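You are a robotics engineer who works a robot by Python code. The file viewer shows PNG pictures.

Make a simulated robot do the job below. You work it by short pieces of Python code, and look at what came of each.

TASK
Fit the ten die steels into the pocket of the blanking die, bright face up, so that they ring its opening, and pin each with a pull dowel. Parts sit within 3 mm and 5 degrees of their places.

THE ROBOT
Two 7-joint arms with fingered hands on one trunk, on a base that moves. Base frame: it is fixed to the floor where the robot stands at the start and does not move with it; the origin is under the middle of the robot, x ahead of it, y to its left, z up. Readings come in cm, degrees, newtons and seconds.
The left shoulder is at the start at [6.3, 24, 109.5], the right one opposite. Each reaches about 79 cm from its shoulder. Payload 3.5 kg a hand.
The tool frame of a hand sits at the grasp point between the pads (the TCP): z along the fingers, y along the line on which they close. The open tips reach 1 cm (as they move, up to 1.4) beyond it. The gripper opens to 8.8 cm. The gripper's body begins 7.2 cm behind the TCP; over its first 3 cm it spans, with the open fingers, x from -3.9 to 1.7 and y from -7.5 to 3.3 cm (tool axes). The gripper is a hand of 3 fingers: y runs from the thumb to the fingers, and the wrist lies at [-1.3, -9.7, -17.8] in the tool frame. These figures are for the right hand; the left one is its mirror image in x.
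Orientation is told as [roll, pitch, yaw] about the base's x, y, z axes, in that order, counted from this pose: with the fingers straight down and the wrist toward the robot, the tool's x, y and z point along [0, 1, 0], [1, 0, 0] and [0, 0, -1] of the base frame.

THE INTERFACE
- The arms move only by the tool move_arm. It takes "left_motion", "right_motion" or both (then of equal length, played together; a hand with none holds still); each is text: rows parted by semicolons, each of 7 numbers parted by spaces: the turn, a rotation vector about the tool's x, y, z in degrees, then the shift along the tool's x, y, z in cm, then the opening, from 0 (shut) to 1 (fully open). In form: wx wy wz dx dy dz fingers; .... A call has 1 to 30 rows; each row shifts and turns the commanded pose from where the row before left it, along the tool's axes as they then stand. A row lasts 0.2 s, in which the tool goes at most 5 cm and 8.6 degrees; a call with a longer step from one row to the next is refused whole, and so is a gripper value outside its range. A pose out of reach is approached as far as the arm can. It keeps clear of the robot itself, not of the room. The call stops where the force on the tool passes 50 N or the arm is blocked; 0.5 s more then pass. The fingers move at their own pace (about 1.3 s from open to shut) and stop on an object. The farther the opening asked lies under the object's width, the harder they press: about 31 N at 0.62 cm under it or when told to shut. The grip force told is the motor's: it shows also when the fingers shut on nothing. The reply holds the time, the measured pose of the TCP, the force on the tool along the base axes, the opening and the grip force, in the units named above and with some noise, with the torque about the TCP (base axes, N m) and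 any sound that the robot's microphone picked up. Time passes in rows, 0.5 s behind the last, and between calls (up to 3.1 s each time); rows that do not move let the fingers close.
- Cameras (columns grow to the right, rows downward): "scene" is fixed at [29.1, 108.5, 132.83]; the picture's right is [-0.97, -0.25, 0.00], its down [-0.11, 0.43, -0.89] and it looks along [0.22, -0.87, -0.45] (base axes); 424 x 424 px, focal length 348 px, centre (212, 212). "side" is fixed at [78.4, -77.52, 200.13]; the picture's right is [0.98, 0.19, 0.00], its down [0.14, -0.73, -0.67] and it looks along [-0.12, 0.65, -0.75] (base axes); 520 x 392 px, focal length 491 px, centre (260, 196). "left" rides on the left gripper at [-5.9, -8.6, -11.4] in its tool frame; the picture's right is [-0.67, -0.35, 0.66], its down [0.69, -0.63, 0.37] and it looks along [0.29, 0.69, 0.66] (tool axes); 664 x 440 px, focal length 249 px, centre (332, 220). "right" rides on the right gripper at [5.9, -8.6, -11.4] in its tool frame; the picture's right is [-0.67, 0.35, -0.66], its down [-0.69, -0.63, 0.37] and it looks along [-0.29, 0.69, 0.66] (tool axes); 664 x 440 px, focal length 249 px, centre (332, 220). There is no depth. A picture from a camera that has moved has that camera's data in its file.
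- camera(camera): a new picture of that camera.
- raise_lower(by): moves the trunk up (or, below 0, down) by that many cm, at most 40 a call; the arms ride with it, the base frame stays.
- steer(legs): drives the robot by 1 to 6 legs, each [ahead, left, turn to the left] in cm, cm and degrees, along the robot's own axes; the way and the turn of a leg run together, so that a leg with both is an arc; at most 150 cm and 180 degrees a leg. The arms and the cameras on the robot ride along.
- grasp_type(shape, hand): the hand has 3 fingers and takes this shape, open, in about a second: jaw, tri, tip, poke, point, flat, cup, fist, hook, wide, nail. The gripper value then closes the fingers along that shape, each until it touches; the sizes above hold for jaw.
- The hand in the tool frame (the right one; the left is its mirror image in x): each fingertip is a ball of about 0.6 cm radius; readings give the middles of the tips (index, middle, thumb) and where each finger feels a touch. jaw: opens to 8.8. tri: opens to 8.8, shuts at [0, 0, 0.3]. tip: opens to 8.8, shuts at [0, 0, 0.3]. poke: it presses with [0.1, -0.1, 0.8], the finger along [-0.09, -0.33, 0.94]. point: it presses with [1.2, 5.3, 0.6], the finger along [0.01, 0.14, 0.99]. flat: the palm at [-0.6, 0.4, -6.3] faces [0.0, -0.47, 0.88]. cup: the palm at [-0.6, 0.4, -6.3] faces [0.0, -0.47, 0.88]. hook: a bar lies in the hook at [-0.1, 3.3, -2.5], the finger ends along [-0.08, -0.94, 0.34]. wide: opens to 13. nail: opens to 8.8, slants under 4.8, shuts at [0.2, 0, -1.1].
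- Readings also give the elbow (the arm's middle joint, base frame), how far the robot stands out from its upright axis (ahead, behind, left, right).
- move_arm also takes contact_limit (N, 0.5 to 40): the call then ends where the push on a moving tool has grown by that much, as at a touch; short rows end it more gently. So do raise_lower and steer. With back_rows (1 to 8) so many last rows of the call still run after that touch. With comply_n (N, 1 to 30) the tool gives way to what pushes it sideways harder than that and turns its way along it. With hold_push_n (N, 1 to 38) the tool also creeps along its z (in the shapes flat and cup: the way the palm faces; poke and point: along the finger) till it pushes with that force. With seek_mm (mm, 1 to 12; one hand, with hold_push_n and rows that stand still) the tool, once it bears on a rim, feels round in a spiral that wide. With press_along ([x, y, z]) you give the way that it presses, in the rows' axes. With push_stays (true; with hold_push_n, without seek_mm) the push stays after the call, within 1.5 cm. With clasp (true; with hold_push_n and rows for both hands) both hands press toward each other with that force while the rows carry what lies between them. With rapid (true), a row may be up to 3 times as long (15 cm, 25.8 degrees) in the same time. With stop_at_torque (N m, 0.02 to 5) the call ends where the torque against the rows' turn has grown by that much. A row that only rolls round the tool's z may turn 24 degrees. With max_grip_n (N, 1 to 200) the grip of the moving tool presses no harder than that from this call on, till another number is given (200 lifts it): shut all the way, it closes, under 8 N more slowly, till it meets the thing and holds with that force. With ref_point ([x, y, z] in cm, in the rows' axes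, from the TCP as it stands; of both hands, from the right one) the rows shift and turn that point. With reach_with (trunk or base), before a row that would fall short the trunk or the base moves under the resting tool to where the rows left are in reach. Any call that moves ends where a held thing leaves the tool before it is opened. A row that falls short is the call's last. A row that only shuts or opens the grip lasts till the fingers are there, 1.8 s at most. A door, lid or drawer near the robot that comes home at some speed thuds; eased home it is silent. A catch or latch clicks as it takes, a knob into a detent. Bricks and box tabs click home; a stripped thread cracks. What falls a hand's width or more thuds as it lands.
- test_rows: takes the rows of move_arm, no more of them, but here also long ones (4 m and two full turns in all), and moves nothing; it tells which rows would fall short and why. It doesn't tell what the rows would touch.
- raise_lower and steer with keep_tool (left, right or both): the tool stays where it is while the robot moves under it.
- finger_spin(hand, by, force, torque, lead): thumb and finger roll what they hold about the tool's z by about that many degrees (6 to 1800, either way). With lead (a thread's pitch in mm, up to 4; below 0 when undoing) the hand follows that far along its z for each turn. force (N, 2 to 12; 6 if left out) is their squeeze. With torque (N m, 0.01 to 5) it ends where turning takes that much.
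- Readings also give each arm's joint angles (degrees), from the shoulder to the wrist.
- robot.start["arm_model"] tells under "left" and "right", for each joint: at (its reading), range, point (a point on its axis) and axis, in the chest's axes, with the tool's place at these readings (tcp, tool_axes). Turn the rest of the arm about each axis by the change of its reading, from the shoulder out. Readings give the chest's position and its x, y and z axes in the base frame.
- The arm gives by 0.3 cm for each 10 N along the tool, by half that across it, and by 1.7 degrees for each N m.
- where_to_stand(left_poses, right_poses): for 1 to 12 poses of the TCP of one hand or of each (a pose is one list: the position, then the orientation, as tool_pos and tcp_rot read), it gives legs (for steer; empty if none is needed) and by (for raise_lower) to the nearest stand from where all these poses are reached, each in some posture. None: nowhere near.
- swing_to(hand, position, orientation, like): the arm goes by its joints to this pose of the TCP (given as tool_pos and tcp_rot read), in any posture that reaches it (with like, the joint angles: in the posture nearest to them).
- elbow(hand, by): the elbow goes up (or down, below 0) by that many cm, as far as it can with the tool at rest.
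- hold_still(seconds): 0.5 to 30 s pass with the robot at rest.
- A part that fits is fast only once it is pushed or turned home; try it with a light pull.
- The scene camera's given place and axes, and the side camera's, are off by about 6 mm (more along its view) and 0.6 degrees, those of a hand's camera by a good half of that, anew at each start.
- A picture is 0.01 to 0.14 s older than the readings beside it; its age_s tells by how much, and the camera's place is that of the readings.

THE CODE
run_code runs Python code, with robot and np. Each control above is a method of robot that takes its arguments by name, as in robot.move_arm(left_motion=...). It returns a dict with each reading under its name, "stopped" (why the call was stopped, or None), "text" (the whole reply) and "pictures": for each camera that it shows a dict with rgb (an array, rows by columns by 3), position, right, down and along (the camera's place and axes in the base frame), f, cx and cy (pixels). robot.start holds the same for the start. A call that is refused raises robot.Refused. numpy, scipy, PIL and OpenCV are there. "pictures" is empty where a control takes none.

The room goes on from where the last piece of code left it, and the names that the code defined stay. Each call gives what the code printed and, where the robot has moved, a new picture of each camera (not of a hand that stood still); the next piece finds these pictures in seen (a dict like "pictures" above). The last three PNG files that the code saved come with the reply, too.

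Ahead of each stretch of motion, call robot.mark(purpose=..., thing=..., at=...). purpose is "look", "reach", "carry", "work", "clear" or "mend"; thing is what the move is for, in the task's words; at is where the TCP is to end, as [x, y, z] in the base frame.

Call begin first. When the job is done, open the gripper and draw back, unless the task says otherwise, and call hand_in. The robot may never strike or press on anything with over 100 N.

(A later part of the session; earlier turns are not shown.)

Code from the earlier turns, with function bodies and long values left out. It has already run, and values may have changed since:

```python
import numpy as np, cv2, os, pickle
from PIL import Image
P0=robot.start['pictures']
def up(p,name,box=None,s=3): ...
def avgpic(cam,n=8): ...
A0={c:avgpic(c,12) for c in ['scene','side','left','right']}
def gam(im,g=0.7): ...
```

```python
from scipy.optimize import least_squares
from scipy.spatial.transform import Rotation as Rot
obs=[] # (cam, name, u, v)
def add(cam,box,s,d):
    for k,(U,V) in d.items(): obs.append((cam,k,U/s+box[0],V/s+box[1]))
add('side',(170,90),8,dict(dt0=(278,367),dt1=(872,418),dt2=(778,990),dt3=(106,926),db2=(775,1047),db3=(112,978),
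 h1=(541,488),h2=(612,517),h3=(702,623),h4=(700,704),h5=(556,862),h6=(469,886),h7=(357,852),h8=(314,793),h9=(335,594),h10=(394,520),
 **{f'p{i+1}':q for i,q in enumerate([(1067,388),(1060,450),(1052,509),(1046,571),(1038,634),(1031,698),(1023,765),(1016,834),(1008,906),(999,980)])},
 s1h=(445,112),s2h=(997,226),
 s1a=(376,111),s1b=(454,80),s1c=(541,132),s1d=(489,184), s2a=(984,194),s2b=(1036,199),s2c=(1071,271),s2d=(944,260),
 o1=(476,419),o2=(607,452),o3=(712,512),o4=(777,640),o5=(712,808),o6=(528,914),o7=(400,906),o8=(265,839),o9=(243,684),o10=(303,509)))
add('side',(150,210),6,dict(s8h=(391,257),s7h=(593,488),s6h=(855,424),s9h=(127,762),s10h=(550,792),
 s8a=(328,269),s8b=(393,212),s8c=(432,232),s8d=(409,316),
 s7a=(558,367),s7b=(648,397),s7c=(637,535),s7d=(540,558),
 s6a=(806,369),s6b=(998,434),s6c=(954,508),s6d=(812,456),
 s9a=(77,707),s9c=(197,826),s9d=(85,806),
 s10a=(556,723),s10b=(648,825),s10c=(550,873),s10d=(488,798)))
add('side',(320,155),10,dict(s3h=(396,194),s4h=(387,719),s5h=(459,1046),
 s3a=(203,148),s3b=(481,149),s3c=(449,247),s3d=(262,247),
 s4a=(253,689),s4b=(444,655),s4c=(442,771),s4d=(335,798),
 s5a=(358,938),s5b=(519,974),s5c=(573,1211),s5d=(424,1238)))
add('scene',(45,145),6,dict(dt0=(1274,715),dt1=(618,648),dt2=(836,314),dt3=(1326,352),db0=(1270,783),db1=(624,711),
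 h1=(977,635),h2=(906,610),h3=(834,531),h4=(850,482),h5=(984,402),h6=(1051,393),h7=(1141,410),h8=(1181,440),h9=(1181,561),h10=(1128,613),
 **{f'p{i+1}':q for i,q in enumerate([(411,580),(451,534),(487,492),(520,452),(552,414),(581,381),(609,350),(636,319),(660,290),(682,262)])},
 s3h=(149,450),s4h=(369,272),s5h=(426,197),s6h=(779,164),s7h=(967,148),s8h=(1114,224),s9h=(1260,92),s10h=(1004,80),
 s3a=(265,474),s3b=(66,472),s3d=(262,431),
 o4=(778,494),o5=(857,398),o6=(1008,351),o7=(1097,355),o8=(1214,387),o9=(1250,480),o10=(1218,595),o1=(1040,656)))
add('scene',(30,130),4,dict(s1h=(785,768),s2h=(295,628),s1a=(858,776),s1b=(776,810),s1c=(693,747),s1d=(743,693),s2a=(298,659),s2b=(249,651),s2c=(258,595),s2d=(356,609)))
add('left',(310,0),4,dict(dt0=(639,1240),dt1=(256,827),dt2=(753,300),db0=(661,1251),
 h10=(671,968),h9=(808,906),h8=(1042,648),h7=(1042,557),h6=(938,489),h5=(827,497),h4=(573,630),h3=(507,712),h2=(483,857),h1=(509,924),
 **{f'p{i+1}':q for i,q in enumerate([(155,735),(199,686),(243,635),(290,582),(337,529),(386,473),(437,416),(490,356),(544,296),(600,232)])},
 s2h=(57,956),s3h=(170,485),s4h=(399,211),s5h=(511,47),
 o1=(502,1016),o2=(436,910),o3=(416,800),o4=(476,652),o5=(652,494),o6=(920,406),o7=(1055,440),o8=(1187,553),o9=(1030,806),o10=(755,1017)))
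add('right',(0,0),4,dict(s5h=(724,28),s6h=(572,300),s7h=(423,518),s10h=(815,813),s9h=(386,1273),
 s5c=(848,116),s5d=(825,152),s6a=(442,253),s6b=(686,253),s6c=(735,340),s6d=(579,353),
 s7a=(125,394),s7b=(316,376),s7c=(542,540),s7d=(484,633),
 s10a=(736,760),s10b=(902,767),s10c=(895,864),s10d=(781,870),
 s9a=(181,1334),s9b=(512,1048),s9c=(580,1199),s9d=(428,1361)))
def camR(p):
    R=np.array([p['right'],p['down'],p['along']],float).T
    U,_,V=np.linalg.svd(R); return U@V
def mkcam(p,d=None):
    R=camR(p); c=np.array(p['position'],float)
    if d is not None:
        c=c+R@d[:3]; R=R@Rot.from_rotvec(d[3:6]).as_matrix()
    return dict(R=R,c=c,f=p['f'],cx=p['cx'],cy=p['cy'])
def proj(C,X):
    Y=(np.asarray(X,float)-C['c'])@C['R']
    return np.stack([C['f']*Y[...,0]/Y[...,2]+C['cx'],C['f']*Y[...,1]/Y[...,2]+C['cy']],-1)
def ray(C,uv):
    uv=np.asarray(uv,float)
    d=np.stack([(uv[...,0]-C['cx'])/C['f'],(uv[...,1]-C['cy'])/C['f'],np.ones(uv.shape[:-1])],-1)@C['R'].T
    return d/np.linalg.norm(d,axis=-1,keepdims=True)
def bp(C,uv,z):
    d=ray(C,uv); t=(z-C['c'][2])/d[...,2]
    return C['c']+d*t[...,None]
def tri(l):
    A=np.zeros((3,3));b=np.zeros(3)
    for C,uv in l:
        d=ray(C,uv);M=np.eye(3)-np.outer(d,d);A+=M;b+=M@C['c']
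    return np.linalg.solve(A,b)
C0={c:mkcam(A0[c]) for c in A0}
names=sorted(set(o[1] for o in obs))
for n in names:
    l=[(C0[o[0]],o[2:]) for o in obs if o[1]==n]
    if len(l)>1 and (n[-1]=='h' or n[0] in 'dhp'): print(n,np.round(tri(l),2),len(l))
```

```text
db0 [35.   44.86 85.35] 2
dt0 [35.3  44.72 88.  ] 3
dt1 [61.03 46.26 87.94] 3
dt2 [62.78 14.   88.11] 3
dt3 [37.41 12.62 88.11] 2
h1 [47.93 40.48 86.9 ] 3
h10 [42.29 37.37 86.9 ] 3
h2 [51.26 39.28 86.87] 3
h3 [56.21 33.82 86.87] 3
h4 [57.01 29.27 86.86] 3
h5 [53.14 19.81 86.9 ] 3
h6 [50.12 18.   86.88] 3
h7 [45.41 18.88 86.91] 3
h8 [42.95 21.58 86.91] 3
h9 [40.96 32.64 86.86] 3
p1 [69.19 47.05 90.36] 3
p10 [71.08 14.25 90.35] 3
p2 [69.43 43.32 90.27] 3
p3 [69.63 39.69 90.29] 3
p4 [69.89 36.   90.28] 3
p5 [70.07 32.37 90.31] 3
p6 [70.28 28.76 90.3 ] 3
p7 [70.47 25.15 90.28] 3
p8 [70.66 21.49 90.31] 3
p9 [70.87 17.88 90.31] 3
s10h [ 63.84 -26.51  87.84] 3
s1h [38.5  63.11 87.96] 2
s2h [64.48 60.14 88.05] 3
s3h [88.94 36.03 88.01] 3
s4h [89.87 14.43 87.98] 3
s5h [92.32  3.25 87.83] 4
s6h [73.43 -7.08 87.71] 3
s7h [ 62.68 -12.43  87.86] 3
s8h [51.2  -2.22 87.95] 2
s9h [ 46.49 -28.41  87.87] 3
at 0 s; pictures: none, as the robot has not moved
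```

```python
def grp(n):
    if n.startswith('dt') or n[0]=='o': return 'die'
    if n.startswith('db'): return 'tab'
    if n[0]=='h': return 'floor'
    if n[0]=='p': return 'pin'
    return 'steel'
Z0=dict(die=88.0,tab=85.3,floor=86.9,pin=90.3,steel=87.9); ZK=list(Z0)
def key(n): return 'dt'+n[2:] if n.startswith('db') else n
keys=sorted(set(key(n) for n in names))
xy0={}
for o in obs:
    if key(o[1]) not in xy0: xy0[key(o[1])]=bp(C0[o[0]],o[2:],Z0[grp(o[1])])[:2]
cams=['scene','side','left','right']
sig={'scene':(0.45,0.45,0.7,0.4),'side':(0.45,0.45,0.7,0.4),'left':(.25,.25,.3,.25),'right':(.25,.25,.3,.25)}
def unpack(x):
    cd={c:x[6*i:6*i+6] for i,c in enumerate(cams)}
    z=dict(zip(ZK,x[24:29])); xy=dict(zip(keys,x[29:].reshape(-1,2)))
    return cd,z,xy
def res(x):
    cd,z,xy=unpack(x); C={c:mkcam(A0[c],cd[c]) for c in cams}
    r=[(proj(C[o[0]],[*xy[key(o[1])],z[grp(o[1])]])-o[2:])/0.35 for o in obs]
    for c in cams:
        s=sig[c]; r.append(cd[c][:3]/s[:3]); r.append(cd[c][3:]/np.radians(s[3]))
    return np.concatenate(r)
x0=np.concatenate([np.zeros(24),[Z0[k] for k in ZK],np.concatenate([xy0[k] for k in keys])])
sol=least_squares(res,x0,loss='soft_l1',x_scale='jac')
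cd,Z,XY=unpack(sol.x)
print(Z)
for c in cams: print(c,np.round(cd[c][:3],2),np.round(np.degrees(cd[c][3:]),2))
r=res(sol.x)[:2*len(obs)].reshape(-1,2)*.35
print(np.sqrt((r**2).mean()))
for o,e in zip(obs,r):
    if np.hypot(*e)>0.7: print(o[:2],np.round(e,2))
C1={c:mkcam(A0[c],cd[c]) for c in cams}
for k in keys: print(k,np.round(XY[k],2),end='; ')
cov=np.linalg.inv(sol.jac.T@sol.jac); print(np.sqrt(np.diag(cov))[24:35])
def ortho(p,C,z,x0,x1,y0,y1,ppc=30,g=0.7):
    # top view: columns = +x, rows = -y
    xs=x0+(np.arange(int((x1-x0)*ppc))+.5)/ppc; ys=y1-(np.arange(int((y1-y0)*ppc))+.5)/ppc
    X,Y=np.meshgrid(xs,ys); uv=proj(C,np.stack([X,Y,np.full_like(X,z)],-1))
    im=p['rgbf'] if 'rgbf' in p else p['rgb'].astype(np.float32)
    o=cv2.remap(im.astype(np.float32),(uv[...,0]-.5).astype(np.float32),(uv[...,1]-.5).astype(np.float32),cv2.INTER_CUBIC)
    return gam(np.clip(o,0,255),g)
Image.fromarray(ortho(A0['left'],C1['left'],Z['floor'],33,75,10,50,28)).save('a.png')
Image.fromarray(ortho(A0['side'],C1['side'],Z['steel'],30,100,-36,70,13)).save('b.png')
```

```text
{'die': np.float64(88.0225881547077), 'tab': np.float64(85.04217421286778), 'floor': np.float64(87.01780429701053), 'pin': np.float64(90.36636494521814), 'steel': np.float64(87.96485984262604)}
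scene [ 0.28 -0.15 -0.81] [-0.14 -0.17  0.33]
side [-0.07  0.01 -0.04] [ 0.1  -0.17  0.01]
left [ 0.09 -0.04  0.99] [ 0.03  0.39 -0.  ]
right [ 0.05 -0.02 -0.15] [0.55 0.26 0.08]
0.21566704166801823
('side', 'dt2') [-0.31  0.82]
('side', 's2a') [-0.8   0.24]
('side', 'o4') [-0.63 -0.75]
('side', 'o8') [-0.22  0.67]
('side', 'o9') [ 0.17 -1.04]
('side', 'o10') [ 0.53 -0.68]
('side', 's6c') [-0.29 -0.9 ]
('scene', 's9h') [-0.69 -0.32]
('scene', 'o7') [0.98 0.5 ]
('scene', 'o1') [0.36 0.87]
dt0 [35.16 44.76]; dt1 [60.76 46.26]; dt2 [62.53 14.22]; dt3 [37.02 12.84]; h1 [47.73 40.54]; h10 [42.1  37.46]; h2 [51.03 39.35]; h3 [55.93 33.98]; h4 [56.74 29.48]; h5 [52.9 20.1]; h6 [49.89 18.33]; h7 [45.23 19.2 ]; h8 [42.77 21.86]; h9 [40.8 32.8]; o1 [44.38 43.19]; o10 [38.6  36.82]; o2 [50.01 42.3 ]; o3 [55.08 39.58]; o4 [58.99 32.88]; o5 [58.45 23.24]; o6 [52.54 16.3 ]; o7 [47.77 15.98]; o8 [41.85 18.02]; o9 [38.71 26.64]; p1 [68.93 47.06]; p10 [70.75 14.57]; p2 [69.12 43.4 ]; p3 [69.33 39.8 ]; p4 [69.57 36.14]; p5 [69.75 32.55]; p6 [69.97 28.96]; p7 [70.14 25.37]; p8 [70.34 21.74]; p9 [70.53 18.18]; s10a [ 63.34 -23.36]; s10b [ 67.84 -27.07]; s10c [ 64.39 -29.59]; s10d [ 61.29 -27.1 ]; s10h [ 63.78 -26.37]; s1a [34.91 63.09]; s1b [37.97 65.92]; s1c [42.5  63.13]; s1d [41.15 59.08]; s1h [38.13 63.43]; s2a [63.07 62.09]; s2b [65.7  62.16]; s2c [67.79 57.91]; s2d [62.18 57.74]; s2h [64.35 60.07]; s3a [82.26 36.9 ]; s3b [91.19 38.78]; s3c [90.39 34.14]; s3d [84.64 33.09]; s3h [88.66 36.18]; s4a [85.64 15.06]; s4b [91.05 17.38]; s4c [91.2  13.04]; s4d [88.24 11.49]; s4h [89.55 14.72]; s5a [89.19  6.67]; s5b [93.66  6.27]; s5c [95.28 -1.31]; s5d [91.52 -2.99]; s5h [92.18  3.54]; s6a [70.76 -4.35]; s6b [79.54 -6.19]; s6c [ 78.02 -10.06]; s6d [71.73 -8.83]; s6h [73.35 -6.92]; s7a [59.66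 -6.46]; s7b [63.96 -7.26]; s7c [ 64.86 -14.21]; s7d [ 61.   -16.05]; s7h [ 62.62 -12.25]; s8a [48.16 -3.22]; s8b [50.31  0.49]; s8c [52.38 -0.29]; s8d [52.48 -5.05]; s8h [50.89 -2.02]; s9a [ 43.76 -26.39]; s9b [ 52.08 -26.1 ]; s9c [ 50.04 -30.29]; s9d [ 45.49 -30.51]; s9h [ 46.5  -28.32]; [0.28738191 0.29879397 0.28884107 0.2834165  0.29389592 0.25997856
 0.24948763 0.29040568 0.27145937 0.26640754 0.22741027]
at 0 s; pictures: a.png, b.png
```

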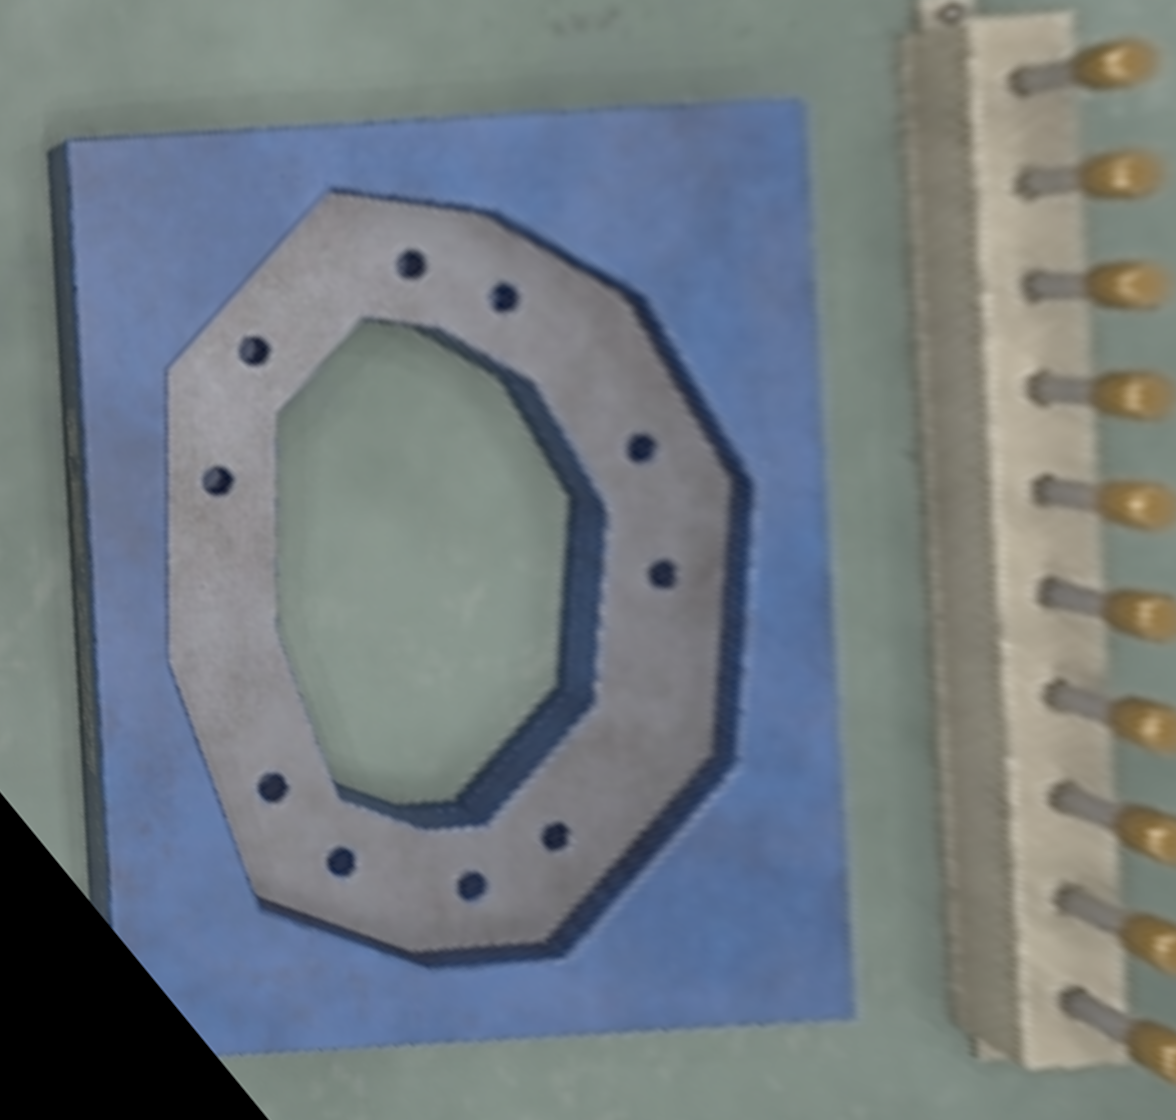

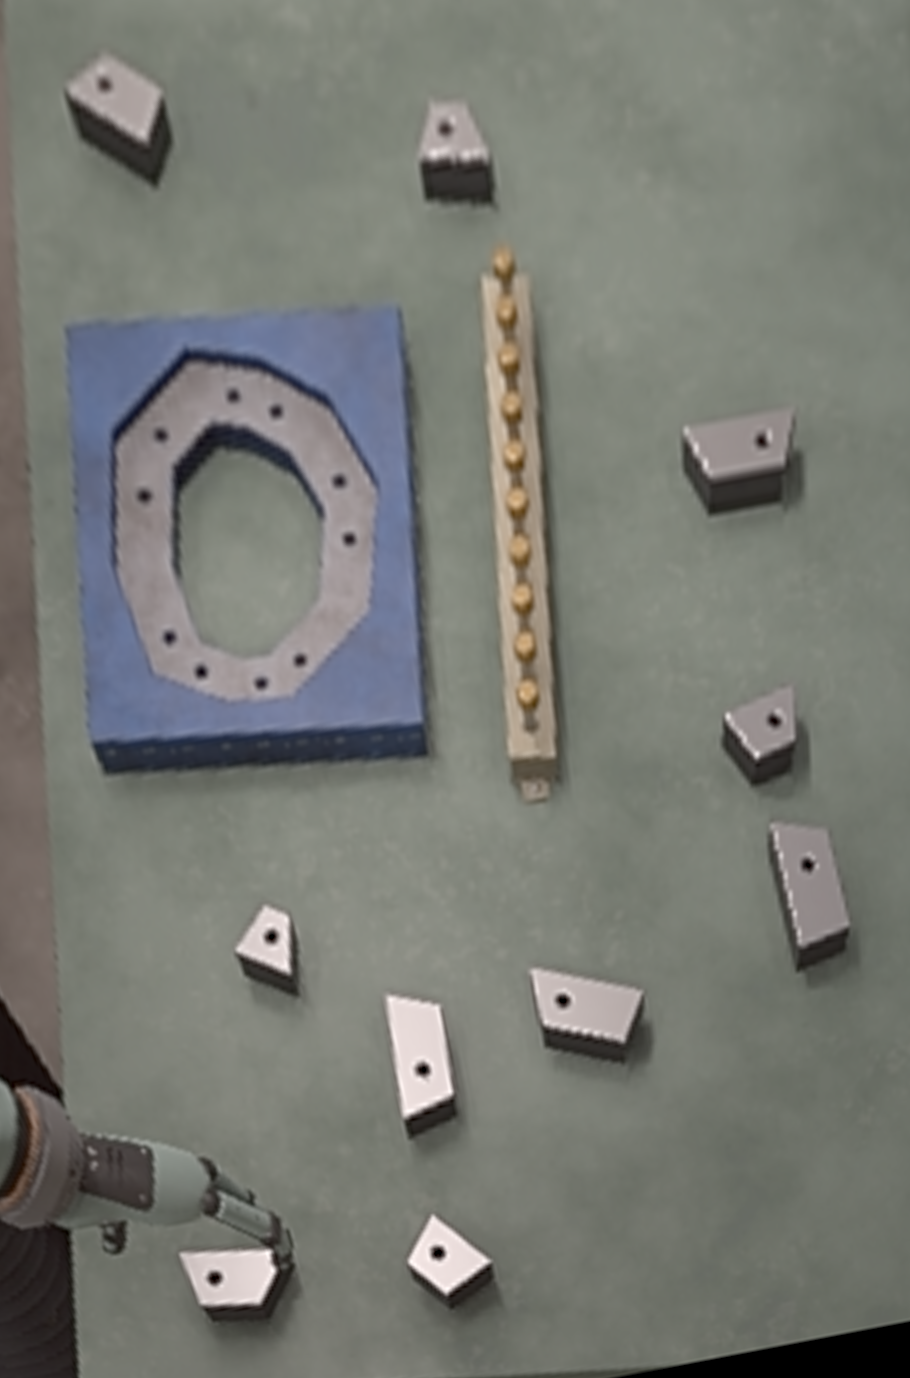

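```python
inner=[(362,318),(437,328),(532,379),(607,509),(597,706),(487,826),(416,829),(338,799),(277,626),(277,412)]
IN=np.array([[33+u/28,50-v/28] for u,v in inner]); OUT=np.array([XY[f'o{i}'] for i in range(1,11)]); HO=np.array([XY[f'h{i}'] for i in range(1,11)])
# steel corners ordered: outer start, outer end, inner end, inner start, (clockwise seen from above as the slots)
ST={}
for i in range(1,11):
    q=np.array([XY[f's{i}{c}'] for c in 'abcd'])
    area=0.5*np.sum(q[:,0]*np.roll(q[:,1],-1)-q[:,1]*np.roll(q[:,0],-1))
    if area>0: q=q[::-1]
    L=np.linalg.norm(np.roll(q,-1,0)-q,axis=1)
    e=(np.roll(q,-1,0)-q)/L[:,None]
    par=[abs(e[k]@e[(k+2)%4]) for k in range(2)]
    k=int(np.argmax(par)); k=k if L[k]>L[k+2] else k+2
    ST[i]=np.vstack([np.roll(q,-k,0),XY[f's{i}h']])
SL={j+1:np.array([OUT[j],OUT[(j+1)%10],IN[(j+1)%10],IN[j],HO[j]]) for j in range(10)}
def rigid(A,B,w=None):
    w=np.ones(len(A)) if w is None else np.array(w,float)
    a=(A*w[:,None]).sum(0)/w.sum(); b=(B*w[:,None]).sum(0)/w.sum()
    H=((A-a)*w[:,None]).T@(B-b); th=np.arctan2(H[0,1]-H[1,0],H[0,0]+H[1,1])
    R=np.array([[np.cos(th),-np.sin(th)],[np.sin(th),np.cos(th)]]); t=b-R@a
    return th,t,np.sqrt((((A@R.T+t)-B)**2).sum(1).mean())
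def local(q):
    e=(q[1]-q[0])/np.linalg.norm(q[1]-q[0])+(q[2]-q[3])/np.linalg.norm(q[2]-q[3]); e/=np.linalg.norm(e)
    n=np.array([e[1],-e[0]]); return np.round(np.c_[(q-q[4])@e,(q-q[4])@n][:4],2).tolist()
np.set_printoptions(linewidth=200,suppress=True)
M=np.array([[rigid(ST[i],SL[j])[2] for j in range(1,11)] for i in range(1,11)])
print(np.round(M,2))
from scipy.optimize import linear_sum_assignment
ri,ci=linear_sum_assignment(M); ASG={int(a+1):int(b+1) for a,b in zip(ri,ci)}; print(ASG)
for i,j in ASG.items():
    print(i,j,np.round(np.degrees(rigid(ST[i],SL[j])[0]),1)); print('  ',local(ST[i])); print('  ',local(SL[j]))
```

```text
[[1.06 0.96 0.17 1.34 0.59 1.37 0.88 1.38 1.15 1.11]
 [0.13 0.56 1.2  2.01 1.58 0.37 0.34 1.87 2.19 1.33]
 [1.56 1.49 0.47 1.24 0.09 1.9  1.36 1.39 0.69 1.26]
 [0.44 0.49 0.94 1.85 1.34 0.69 0.25 1.8  1.94 1.24]
 [2.15 1.95 1.03 1.12 0.67 2.44 1.94 1.4  0.12 1.55]
 [1.8  1.43 1.37 0.41 1.33 1.9  1.66 0.16 1.34 0.71]
 [2.01 1.63 1.34 0.08 1.19 2.16 1.81 0.45 1.03 0.86]
 [0.42 0.71 1.53 2.26 1.93 0.15 0.67 2.08 2.52 1.56]
 [1.31 0.92 1.15 0.9  1.24 1.42 1.1  0.83 1.53 0.1 ]
 [0.67 0.1  1.1  1.57 1.46 0.66 0.55 1.45 1.94 0.94]]
{1: 3, 2: 1, 3: 5, 4: 7, 5: 9, 6: 8, 7: 4, 8: 6, 9: 10, 10: 2}
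1 3 152.4
   [[-4.87, -2.07], [2.54, -2.0], [1.46, 2.03], [-3.86, 2.08]]
   [[-5.27, -2.07], [2.49, -2.09], [1.24, 2.17], [-4.12, 2.16]]
2 1 171.3
   [[-3.38, -2.26], [2.24, -2.27], [1.22, 2.05], [-1.41, 2.05]]
   [[-3.7, -2.13], [2.0, -2.06], [1.19, 2.11], [-1.51, 2.14]]
3 5 -142.8
   [[-6.14, -1.94], [2.99, -2.07], [1.3, 2.34], [-4.54, 2.25]]
   [[-6.02, -2.08], [3.09, -2.24], [1.37, 2.14], [-4.45, 2.04]]
4 7 136.9
   [[-3.39, -1.99], [2.5, -1.76], [0.77, 2.22], [-2.57, 2.35]]
   [[-3.49, -2.15], [2.77, -2.26], [0.92, 2.08], [-2.06, 2.03]]
5 9 -12.6
   [[-6.21, -2.1], [3.72, -2.22], [2.34, 2.05], [-5.42, 1.94]]
   [[-6.15, -2.12], [4.03, -2.18], [2.47, 2.11], [-5.17, 2.07]]
6 8 122.3
   [[-3.04, -2.01], [5.93, -1.95], [5.2, 2.14], [-1.21, 2.19]]
   [[-3.31, -2.16], [5.87, -2.21], [5.4, 2.07], [-1.15, 2.04]]
7 4 169.1
   [[-3.54, -2.11], [6.13, -2.16], [4.77, 2.0], [-2.24, 1.96]]
   [[-3.51, -2.07], [6.14, -2.04], [4.82, 2.16], [-2.22, 2.18]]
8 6 26.6
   [[-2.6, -2.23], [2.08, -2.13], [1.46, 2.11], [-0.75, 2.16]]
   [[-2.53, -2.17], [2.25, -2.23], [1.92, 2.17], [-0.62, 2.14]]
9 10 45.8
   [[-2.66, -2.04], [5.67, -1.99], [3.45, 2.11], [-1.1, 2.14]]
   [[-2.83, -2.17], [5.78, -2.16], [3.45, 2.04], [-1.08, 2.04]]
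10 2 10.3
   [[-2.24, -2.06], [3.59, -2.01], [2.5, 2.11], [-1.48, 2.14]]
   [[-2.29, -2.12], [3.46, -2.12], [2.22, 2.08], [-1.63, 2.08]]
at 0 s; pictures: none, as the robot has not moved
```

```python
def wrap(a): return (a+180)%360-180
def centroid(q):
    q=q[:4]; x,y=q[:,0],q[:,1]; c=x*np.roll(y,-1)-np.roll(x,-1)*y; A=c.sum()/2
    return np.array([((x+np.roll(x,-1))*c).sum(),((y+np.roll(y,-1))*c).sum()])/(6*A),abs(A)
def normal(q):
    e=(q[1]-q[0])+(q[2]-q[3]); return np.degrees(np.arctan2(e[0],-e[1]))
for i,j in ASG.items():
    c,A=centroid(ST[i]); c2,_=centroid(SL[j])
    print(i,j,np.round(c,1),round(normal(ST[i])),'->',np.round(c2,1),round(normal(SL[j])),'kg',round(A*3*7.85e-3,2))
r=robot.where_to_stand(left_poses=[[87,35.7,87.6,0,0,0]]); print(r)
r=robot.where_to_stand(left_poses=[[92.5,2,87.6,0,0,13]]); print(r['text'])
r=robot.where_to_stand(right_poses=[[92.5,2,87.6,0,0,13]]); print(r['text'])
for i,j in ASG.items():
    c,A=centroid(ST[i]); c2,_=centroid(SL[j])
    for f in (0,180):
        a=wrap(normal(ST[i])+f); b=wrap(normal(SL[j])+f)
        for h in ('left','right'):
            r=robot.where_to_stand(**{h+'_poses':[[*c,87.6,0,0,a],[*c2,89.6,0,0,b]]})
            print(i,h,round(a),round(b),r.get('legs'),r.get('by'))
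```

```text
1 3 [39.1 62.7] -122 -> [55.3 35.2] 30 kg 0.61
2 1 [64.7 59.7] -88 -> [47.2 40.9] 81 kg 0.42
3 5 [87.1 35.9] 101 -> [54.  21.1] -41 kg 0.76
4 7 [88.9 14.4] 115 -> [45.5 18.7] -110 kg 0.45
5 9 [92.3  2.2] -167 -> [40.7 31.6] -180 kg 0.87
6 8 [75.  -7.2] 78 -> [42.  23.4] -160 kg 0.75
7 4 [ 62.3 -11. ] -172 -> [56.7 28.2] -3 kg 0.81
8 6 [50.8 -2.3] -112 -> [49.7 18.1] -87 kg 0.35
9 10 [ 47.8 -28.1] 92 -> [42.8 38.6] 138 kg 0.63
10 2 [ 64.3 -26.7] 51 -> [51.5 39.3] 62 kg 0.48
{'stopped': None, 'text': 'legs: [[22.5, 0.0, 0.0], [0.0, 0.0, -15.0]]\nby: 0.0', 'legs': [[22.5, 0.0, 0.0], [0.0, 0.0, -15.0]], 'by': 0.0, 'pictures': {}}
legs: [[15.0, 0.0, 0.0], [0.0, 0.0, -60.0]]
by: 0.0
legs: [[22.5, 15.0, 0.0], [0.0, 0.0, 15.0]]
by: 0.0
1 left -122 30 [[7.5, 15.0, 0.0]] 0.0
1 right -122 30 [[15.0, 52.5, 0.0]] 0.0
1 left 58 -150 [[15.0, 0.0, 0.0]] 0.0
1 right 58 -150 [[15.0, 30.0, 0.0], [0.0, 0.0, 15.0]] 0.0
2 left -88 81 [[15.0, 30.0, 0.0]] 0.0
2 right -88 81 [[7.5, 60.0, 0.0], [0.0, 0.0, 15.0]] -10.0
2 left 92 -99 [[15.0, 7.5, 0.0]] 0.0
2 right 92 -99 [[22.5, 45.0, 0.0]] 0.0
3 left 101 -41 [[15.0, 0.0, 0.0], [0.0, 0.0, -60.0]] 0.0
3 right 101 -41 [[15.0, 7.5, 0.0], [0.0, 0.0, 60.0]] 0.0
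3 left -79 139 [[15.0, 30.0, 0.0], [0.0, 0.0, -60.0]] 0.0
3 right -79 139 [[15.0, 37.5, 0.0], [0.0, 0.0, 60.0]] 0.0
4 left 115 -110 [[15.0, 0.0, 0.0], [0.0, 0.0, -60.0]] 0.0
4 right 115 -110 [[15.0, 7.5, 0.0], [0.0, 0.0, 60.0]] 0.0
4 left -65 70 [[15.0, 30.0, 0.0], [0.0, 0.0, -60.0]] 0.0
4 right -65 70 [[15.0, 37.5, 0.0], [0.0, 0.0, 60.0]] 0.0
5 left -167 -180 None None
5 right -167 -180 None None
5 left 13 0 [[15.0, 0.0, 0.0], [0.0, 0.0, -60.0]] 0.0
5 right 13 0 [[15.0, 7.5, 0.0], [0.0, 0.0, 30.0]] 0.0
6 left 78 -160 [[15.0, -7.5, 0.0], [0.0, 0.0, -30.0]] 0.0
6 right 78 -160 [[15.0, 15.0, 0.0]] -10.0
6 left -102 20 [[7.5, -7.5, 0.0], [0.0, 0.0, -60.0]] 0.0
6 right -102 20 [[15.0, 15.0, 0.0], [0.0, 0.0, 15.0]] 0.0
7 left -172 -3 [[15.0, -7.5, 0.0], [0.0, 0.0, -30.0]] 0.0
7 right -172 -3 [[22.5, 7.5, 0.0]] 0.0
7 left 8 177 [[15.0, 0.0, 0.0]] 0.0
7 right 8 177 [[22.5, 22.5, 0.0]] 0.0
8 left -112 -87 [[7.5, 0.0, 0.0]] 0.0
8 right -112 -87 [[15.0, 15.0, 0.0]] 0.0
8 left 68 93 [[7.5, 0.0, 0.0]] 0.0
8 right 68 93 [[7.5, 0.0, 0.0]] 0.0
9 left 92 138 [[7.5, -22.5, 0.0], [0.0, 0.0, -15.0]] 0.0
9 right 92 138 [[22.5, 15.0, 0.0]] 0.0
9 left -88 -42 [[7.5, -7.5, 0.0]] -10.0
9 right -88 -42 [[0.0, 30.0, 0.0]] 0.0
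10 left 51 62 [[7.5, -22.5, 0.0], [0.0, 0.0, -15.0]] -10.0
10 right 51 62 [[15.0, 15.0, 0.0]] 0.0
10 left -129 -118 [[15.0, -7.5, 0.0], [0.0, 0.0, -30.0]] 0.0
10 right -129 -118 [[22.5, 30.0, 0.0]] 0.0
at 0 s; pictures: scene, side
```

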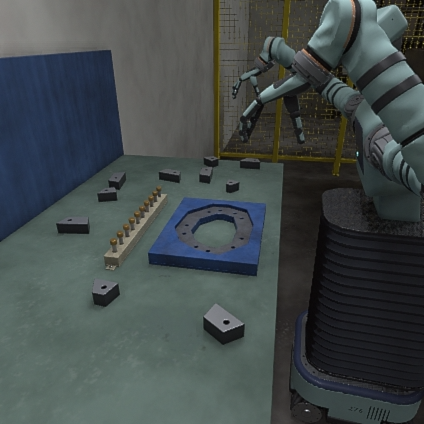

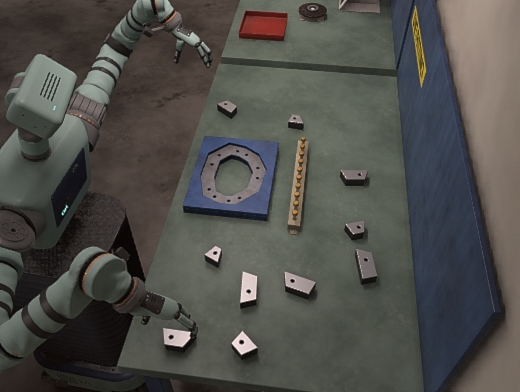

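```python
up(gam(A0['side']['rgbf'],0.5),'a.png',(0,150,230,392),5)
up(gam(A0['scene']['rgbf'],0.5),'b.png',(230,130,424,424),4)
up(gam(A0['left']['rgbf'],0.45),'c.png',(332,180,664,440),3)
print(bp(C1['scene'],[[283,163],[271,423],[124,155]],85.0))
print(bp(C1['side'],[[118,367],[220,64],[398,77],[421,391]],85.0))
print(bp(C1['right'],[[244,247],[97,439],[328,131]],85.0))
```

```text
[[ 35.19192618 -36.11110541  85.        ]
 [ 28.54533297  77.77492258  85.        ]
 [106.92036764 -30.74255132  85.        ]]
[[ 35.48362624 -36.78983991  85.        ]
 [ 28.38687097  92.97697205  85.        ]
 [100.9990151   97.23088947  85.        ]
 [106.78800115 -28.97498333  85.        ]]
[[ 64.29588158 -35.2348231   85.        ]
 [ 39.20430741 -36.33029477  85.        ]
 [108.81303913 -32.20884531  85.        ]]
at 0 s; pictures: a.png, b.png, c.png
```

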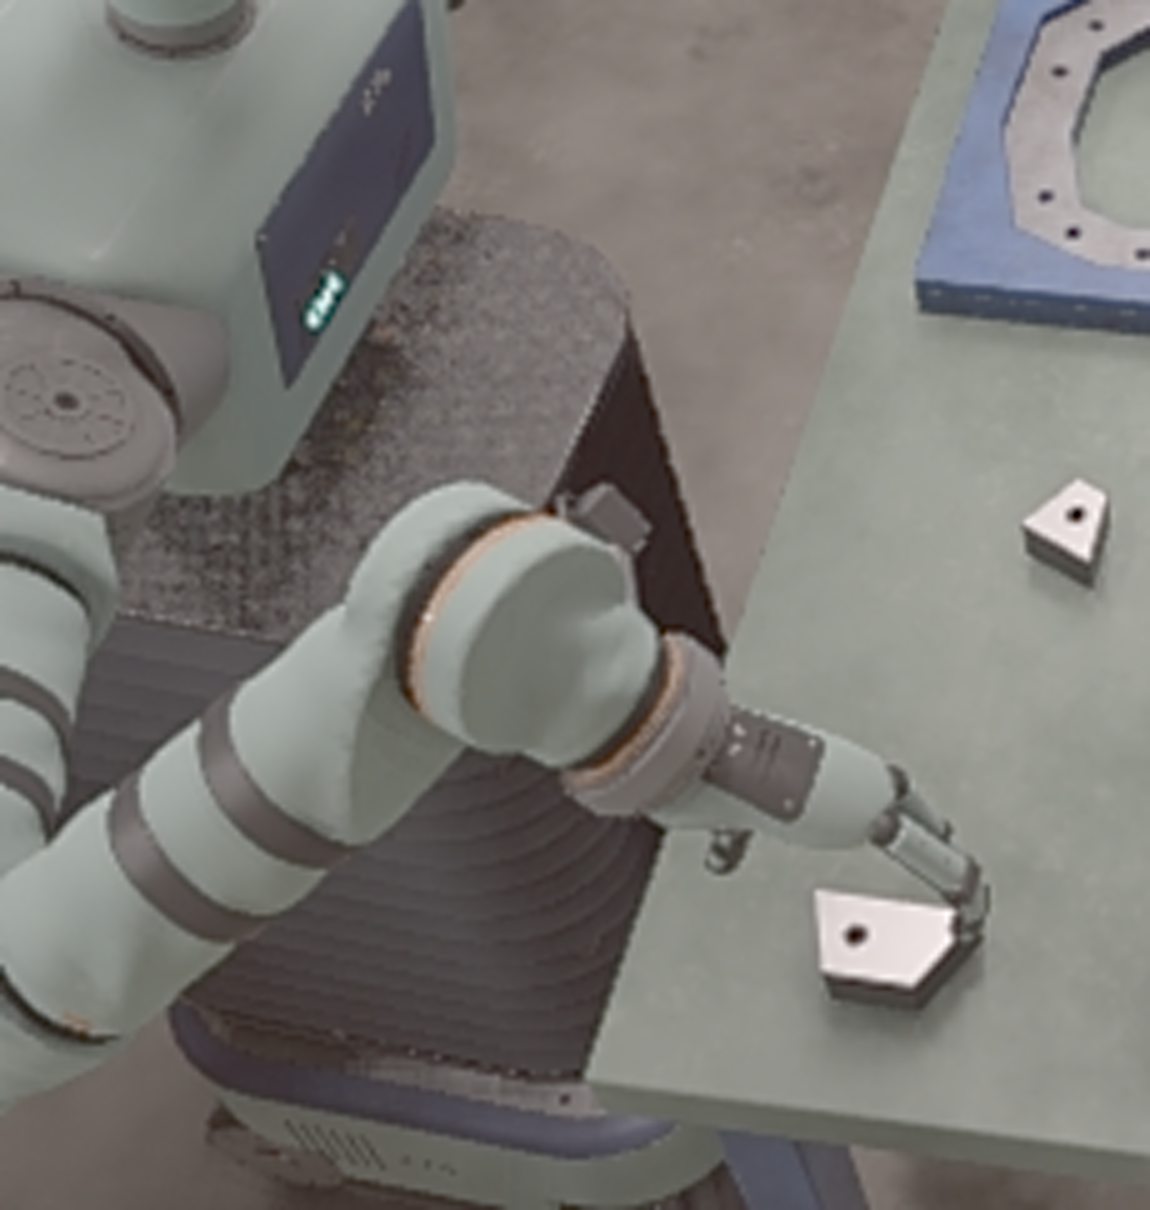

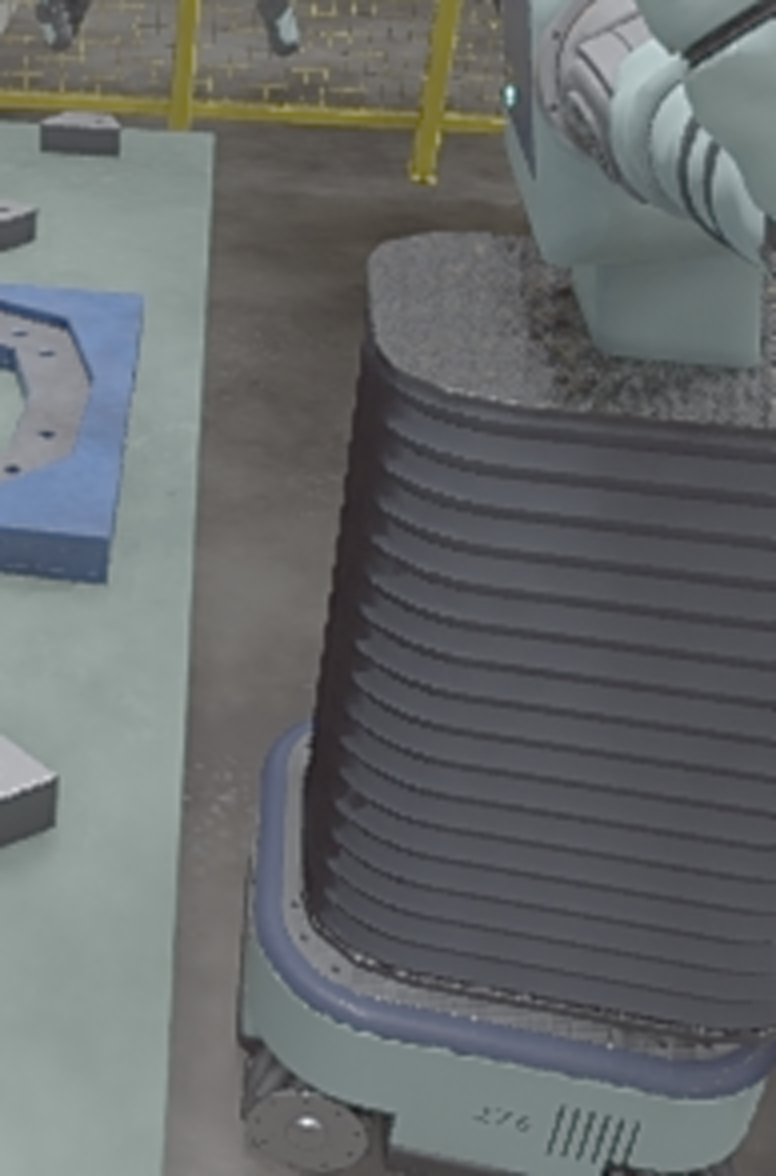

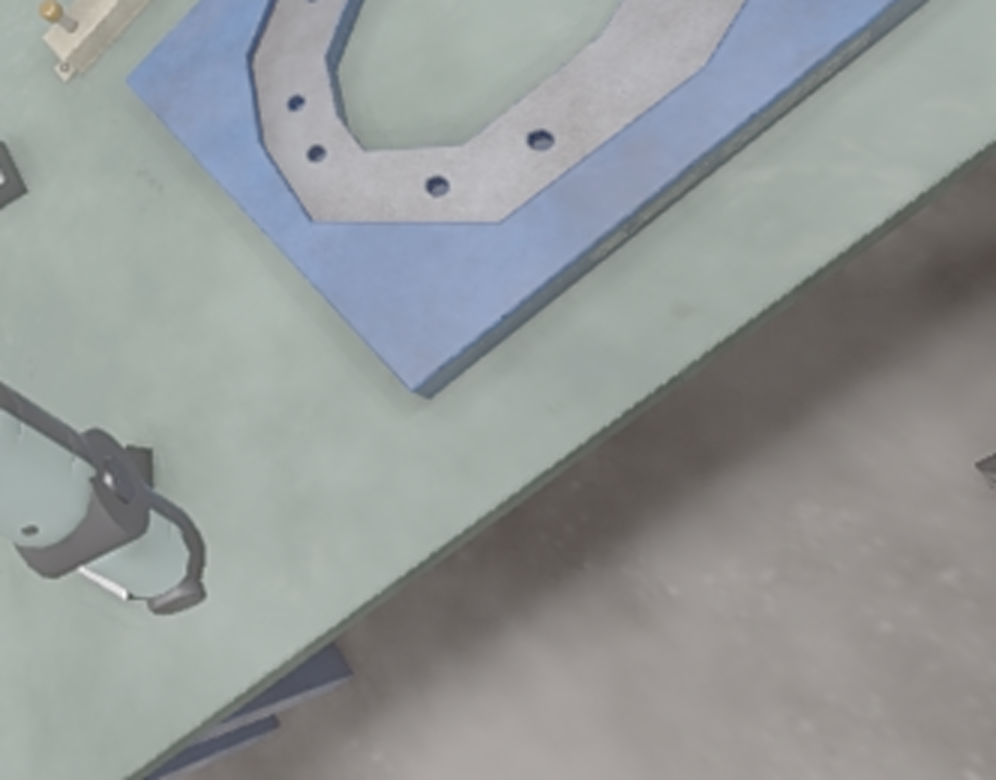

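```python
def xz(C,uv,y):
    d=ray(C,uv); t=(y-C['c'][1])/d[1]; return C['c']+d*t
for z in (70,73,76,79,82,85):
    print(z,np.round(bp(C1['scene'],[[322,198],[322,210],[350,229],[345,188]],z),1).tolist(),np.round(bp(C1['side'],[[122,222],[113,243],[40,275],[95,193]],z),1).tolist())
# table thickness from side picture right end
print(xz(C1['side'],np.array([200,150+1152/5-2.5]),-35.9),xz(C1['side'],np.array([200,150+1182/5-2]),-35.9))
print(xz(C1['side'],np.array([720/5,150+1135/5]),-32),xz(C1['side'],np.array([820/5,150+1150/5]),-32))
AM=robot.start['arm_model']
def rod(a,t):
    K=np.array([[0,-a[2],a[1]],[a[2],0,-a[0]],[-a[1],a[0],0]]); return np.eye(3)+np.sin(t)*K+(1-np.cos(t))*K@K
ARM={}
for h in AM:
    m=AM[h]; ax=np.array(m['axis']); ax/=np.linalg.norm(ax,axis=1)[:,None]
    U,_,V=np.linalg.svd(np.array(m['tool_axes']).T)
    ARM[h]=dict(at=np.array(m['at']),rng=np.array(m['range']),pt=np.array(m['point']),ax=ax,tcp=np.array(m['tcp']),R=U@V)
def fk(h,q):
    m=ARM[h]; R=np.eye(3); t=np.zeros(3); pts=[];axs=[]
    for k in range(7):
        pts.append(R@m['pt'][k]+t); axs.append(R@m['ax'][k])
        Rk=rod(m['ax'][k],np.radians(q[k]-m['at'][k])); tk=m['pt'][k]-Rk@m['pt'][k]
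        t=R@tk+t; R=R@Rk
    return R@m['tcp']+t,R@m['R'],np.array(pts),np.array(axs)
for h in ARM:
    p,R,pts,axs=fk(h,np.zeros(7)); print(h,np.round(p,1)); print(np.round(R,2)); print(np.round(np.c_[pts,axs],2))
print(robot.test_rows(left_motion='0 0 0 0 60 20 1'))
print(robot.test_rows(left_motion='0 0 0 -10 40 29 1'))
```

```text
70 [[17.2, -37.3, 70.0], [17.5, -25.1, 70.0], [7.9, -11.3, 70.0], [6.6, -51.5, 70.0]] [[12.1, 16.5, 70.0], [12.5, 7.6, 70.0], [-5.1, -8.3, 70.0], [-2.4, 27.3, 70.0]]
73 [[17.7, -30.4, 73.0], [18.0, -18.7, 73.0], [8.9, -5.6, 73.0], [7.6, -43.9, 73.0]] [[13.7, 14.4, 73.0], [14.0, 5.7, 73.0], [-3.2, -9.9, 73.0], [-0.5, 24.9, 73.0]]
76 [[18.3, -23.5, 76.0], [18.5, -12.4, 76.0], [9.9, 0.1, 76.0], [8.7, -36.3, 76.0]] [[15.2, 12.2, 76.0], [15.6, 3.7, 76.0], [-1.2, -11.5, 76.0], [1.4, 22.5, 76.0]]
79 [[18.8, -16.5, 79.0], [19.1, -6.0, 79.0], [10.8, 5.8, 79.0], [9.7, -28.7, 79.0]] [[16.7, 10.0, 79.0], [17.1, 1.7, 79.0], [0.7, -13.1, 79.0], [3.2, 20.1, 79.0]]
82 [[19.4, -9.6, 82.0], [19.6, 0.3, 82.0], [11.8, 11.5, 82.0], [10.8, -21.1, 82.0]] [[18.2, 7.9, 82.0], [18.6, -0.2, 82.0], [2.6, -14.7, 82.0], [5.1, 17.7, 82.0]]
85 [[19.9, -2.7, 85.0], [20.1, 6.7, 85.0], [12.8, 17.2, 85.0], [11.8, -13.5, 85.0]] [[19.8, 5.7, 85.0], [20.1, -2.2, 85.0], [4.5, -16.3, 85.0], [6.9, 15.3, 85.0]]
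[ 55.69135475 -35.9         85.70505437] [ 55.28491296 -35.9         81.50061067]
[ 37.09177399 -32.          67.78222039] [ 42.88928029 -32.          68.46554564]
left [  1.   22.8 -78.7]
[[-0.   0.8 -0.6]
 [ 1.   0.   0. ]
 [ 0.  -0.6 -0.8]]
[[  3.71  17.27   0.08   0.    -0.96  -0.3 ]
 [  3.71  24.01   0.08   1.     0.     0.  ]
 [  3.73  24.01  -8.96  -0.    -0.     1.  ]
 [  6.68  24.01 -30.02   0.    -1.    -0.  ]
 [  3.81  24.02 -39.18  -0.    -0.     1.  ]
 [  3.87  24.04 -58.61  -0.    -0.87   0.5 ]
 [  3.88  24.04 -64.11  -0.    -0.     1.  ]]
right [  0.9 -22.8 -78.7]
[[ 0.   0.8 -0.6]
 [ 1.  -0.   0. ]
 [ 0.  -0.6 -0.8]]
[[  3.71 -17.33   0.07  -0.    -0.96   0.3 ]
 [  3.72 -24.07   0.07  -1.     0.    -0.  ]
 [  3.74 -24.06  -8.97   0.     0.    -1.  ]
 [  6.68 -24.06 -30.04  -0.    -1.    -0.  ]
 [  3.81 -24.05 -39.19   0.     0.    -1.  ]
 [  3.86 -24.05 -58.63   0.    -0.87  -0.5 ]
 [  3.87 -24.04 -64.13   0.     0.    -1.  ]]
{'stopped': None, 'text': 'left hand would fall short: row 1 (row 1: the arm is stretched; short by 22.4 cm and 0.0 degrees; no clear posture reaches the last pose from here; it does with the base 30.0 cm ahead and 0.0 to the left; with reach_with the robot looks for a place from which the rows are in reach)\nleft fingertips at the last pose, as now bent (base frame): [[98.6, 44.4, 96.7], [98.7, 45.8, 96.6], [88.7, 44.9, 96.8]]', 'left hand would fall short': 'row 1 (row 1: the arm is stretched; short by 22.4 cm and 0.0 degrees; no clear posture reaches the last pose from here; it does with the base 30.0 cm ahead and 0.0 to the left; with reach_with the robot looks for a place from which the rows are in reach)', 'left fingertips at the last pose, as now bent (base frame)': [[98.6, 44.4, 96.7], [98.7, 45.8, 96.6], [88.7, 44.9, 96.8]],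 'pictures': {}}
{'stopped': None, 'text': 'every row is in reach\nleft fingertips at the last pose, as now bent (base frame): [[78.6, 34.4, 87.7], [78.7, 35.8, 87.6], [68.7, 35.0, 87.8]]', 'every row is in reach': '', 'left fingertips at the last pose, as now bent (base frame)': [[78.6, 34.4, 87.7], [78.7, 35.8, 87.6], [68.7, 35.0, 87.8]], 'pictures': {}}
at 0 s; pictures: scene, side
```

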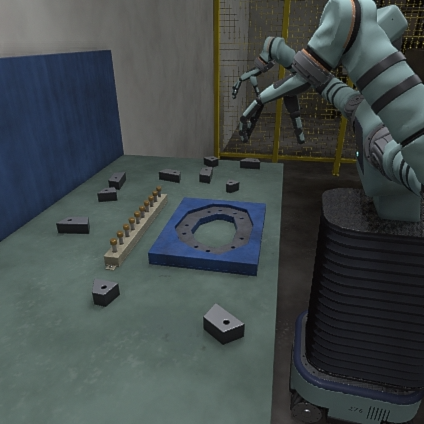

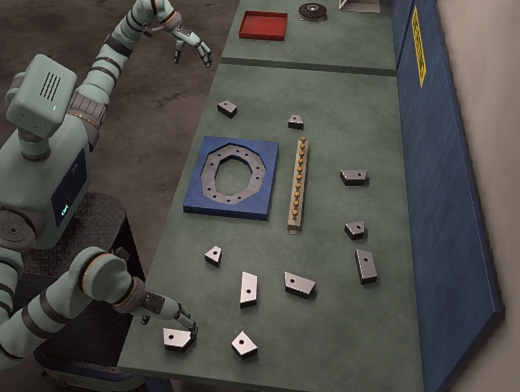

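```python
Z0A={}
for h in ARM:
    p,R,pts,axs=fk(h,np.zeros(7)); sg=1 if h=='left' else -1
    Z0A[h]=dict(p=p,R=R,ax=axs,S=np.array([3.715,pts[1][1],0.075]),E=pts[3],W=pts[5])
    Z0A[h]['Wt']=R.T@(pts[5]-p); print(Z0A[h]['Wt'])
def rodv(a,t):
    t=np.asarray(t); return Rot.from_rotvec((np.asarray(a)*t[...,None]).reshape(-1,3)).as_matrix().reshape(np.broadcast_shapes(t.shape,np.shape(a)[:-1])+(3,3))
def sp1(a,p,q):
    pp=p-a*(p@a)[...,None] if p.ndim>1 else p-a*(p@a); qq=q-a*(q@a)[...,None] if q.ndim>1 else q-a*(q@a)
    return np.arctan2(np.cross(pp,qq)@a,(pp*qq).sum(-1))
def decomp(R,a1,a2,a3):
    q=R@a3; c=a1@a2
    al=(c*(a2@a3)-q@a1)/(c*c-1); be=(c*(q@a1)-a2@a3)/(c*c-1); n=np.cross(a1,a2)
    g2=(1-al**2-be**2-2*al*be*c)/(n@n); ok=g2>=0; out=[]
    for s in (1,-1):
        z=al[...,None]*a1+be[...,None]*a2+s*np.sqrt(np.maximum(g2,0))[...,None]*n
        t2=sp1(a2,a3,z); t1=sp1(a1,z,q)
        R3=np.swapaxes(rodv(a1,t1)@rodv(a2,t2),-1,-2)@R
        e=np.cross(a3,a2); t3=sp1(a3,e,R3@e)
        out.append(np.where(ok[...,None],np.stack([t1,t2,t3],-1),np.nan))
    return out
SW=np.radians(np.arange(-40,181,5.))
def ikall(h,p,R,SW=SW):
    # p (n,3), R (n,3,3) in chest frame -> q (branch, n, sw, 7), elbow (n,sw,3), W
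    z=Z0A[h]; sg=1 if h=='left' else -1
    W=p+R@z['Wt']; d=W-z['S']; D=np.linalg.norm(d,axis=1); u=d/D[:,None]
    tq=np.radians(np.linspace(13,160,300)); vv=z['E']-z['S']+rodv(z['ax'][3],tq)@(z['W']-z['E']); dd=np.linalg.norm(vv,axis=1)
    q4=np.interp(-D,-dd,tq,left=np.nan,right=np.nan); bad=np.isnan(q4); q4=np.nan_to_num(q4,nan=1.)
    R4=rodv(z['ax'][3],q4); v=z['E']-z['S']+R4@(z['W']-z['E']); v/=np.linalg.norm(v,axis=1)[:,None]
    e=z['E']-z['S']; e=e-v*(v@e)[:,None]; e/=np.linalg.norm(e,axis=1)[:,None]
    F0=np.stack([v,e,np.cross(v,e)],-1)
    dn=np.array([0,0,-1.])+u*u[:,2:3]; dn/=np.linalg.norm(dn,axis=1)[:,None]; ot=sg*np.cross(u,dn)
    e1=dn[:,None]*np.cos(SW)[None,:,None]+ot[:,None]*np.sin(SW)[None,:,None]; uu=np.broadcast_to(u[:,None],e1.shape)
    R123=np.stack([uu,e1,np.cross(uu,e1)],-1)@np.swapaxes(F0,-1,-2)[:,None]
    El=z['S']+R123@(z['E']-z['S'])
    R567=np.swapaxes(R123@R4[:,None],-1,-2)@(R@z['R'].T)[:,None]
    A=decomp(R123,*z['ax'][:3]); B=decomp(R567,*z['ax'][4:])
    q4=np.where(bad,np.nan,q4)
    Q=np.degrees(np.array([np.concatenate([a,np.broadcast_to(q4[:,None,None],a.shape[:2]+(1,)),b],-1) for a in A for b in B]))
    return Q,El,W
RT0=np.array([[0,1,0],[1,0,0],[0,0,-1.]]).T
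def Rtool(rpy): return Rot.from_euler('xyz',rpy,degrees=True).as_matrix()@RT0
def chest(bx,by,hd,dz=0,pitch=11.67,cx=3.45):
    Rb=Rot.from_euler('z',hd,degrees=True).as_matrix()
    return np.array([bx,by,109.89+dz])+Rb@[cx,0,0],Rb@Rot.from_euler('y',pitch,degrees=True).as_matrix()
cp,cR=chest(-0.19,0.04,0)
for h in ARM:
    Q,El,W=ikall(h,((np.array(robot.start[h+'_tool_pos'])-cp)@cR)[None],(cR.T@Rtool([0,0,0]))[None])
    d=np.nan_to_num(np.abs(Q[:,0]-ARM[h]['at']).sum(-1),nan=1e9); b,s=np.unravel_index(d.argmin(),d.shape); print(h,b,np.degrees(SW[s]),np.round(Q[b,0,s],1),ARM[h]['at'])
import time
t=time.time()
for z in (150,170,185,195,205):
    r=robot.where_to_stand(left_poses=[[20,24,z,0,-120,0]]); print(z,r['text'].replace('\n',' '))
for z in (60,40,30,20,12):
    r=robot.where_to_stand(left_poses=[[25,45,z,0,30,0]]); print(z,r['text'].replace('\n',' '))
print(time.time()-t)
```

```text
[  1.26782075  -9.68744851 -17.77868016]
[ -1.27898966  -9.68144548 -17.78423506]
left 0 45.0 [ -27.8   91.7   88.2  111.8  144.8 -123.2   64.2] [ -20.42   92.02   81.96  111.26  144.68 -125.33   65.68]
right 0 65.0 [  76.6   83.3  -27.    97.8  116.  -111.    67.4] [  70.96   89.26  -24.21  103.76  117.69 -106.61   67.38]
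150 legs: [] by: 0.0
170 legs: [] by: 0.0
185 legs: [] by: 20.0
195 legs: [] by: 20.0
205 legs: None by: None
60 legs: [] by: 0.0
40 legs: [] by: -10.0
30 legs: [[15.0, 15.0, 0.0]] by: -10.0
20 legs: None by: None
12 legs: None by: None
3.241852283477783
at 0 s; pictures: scene, side
```

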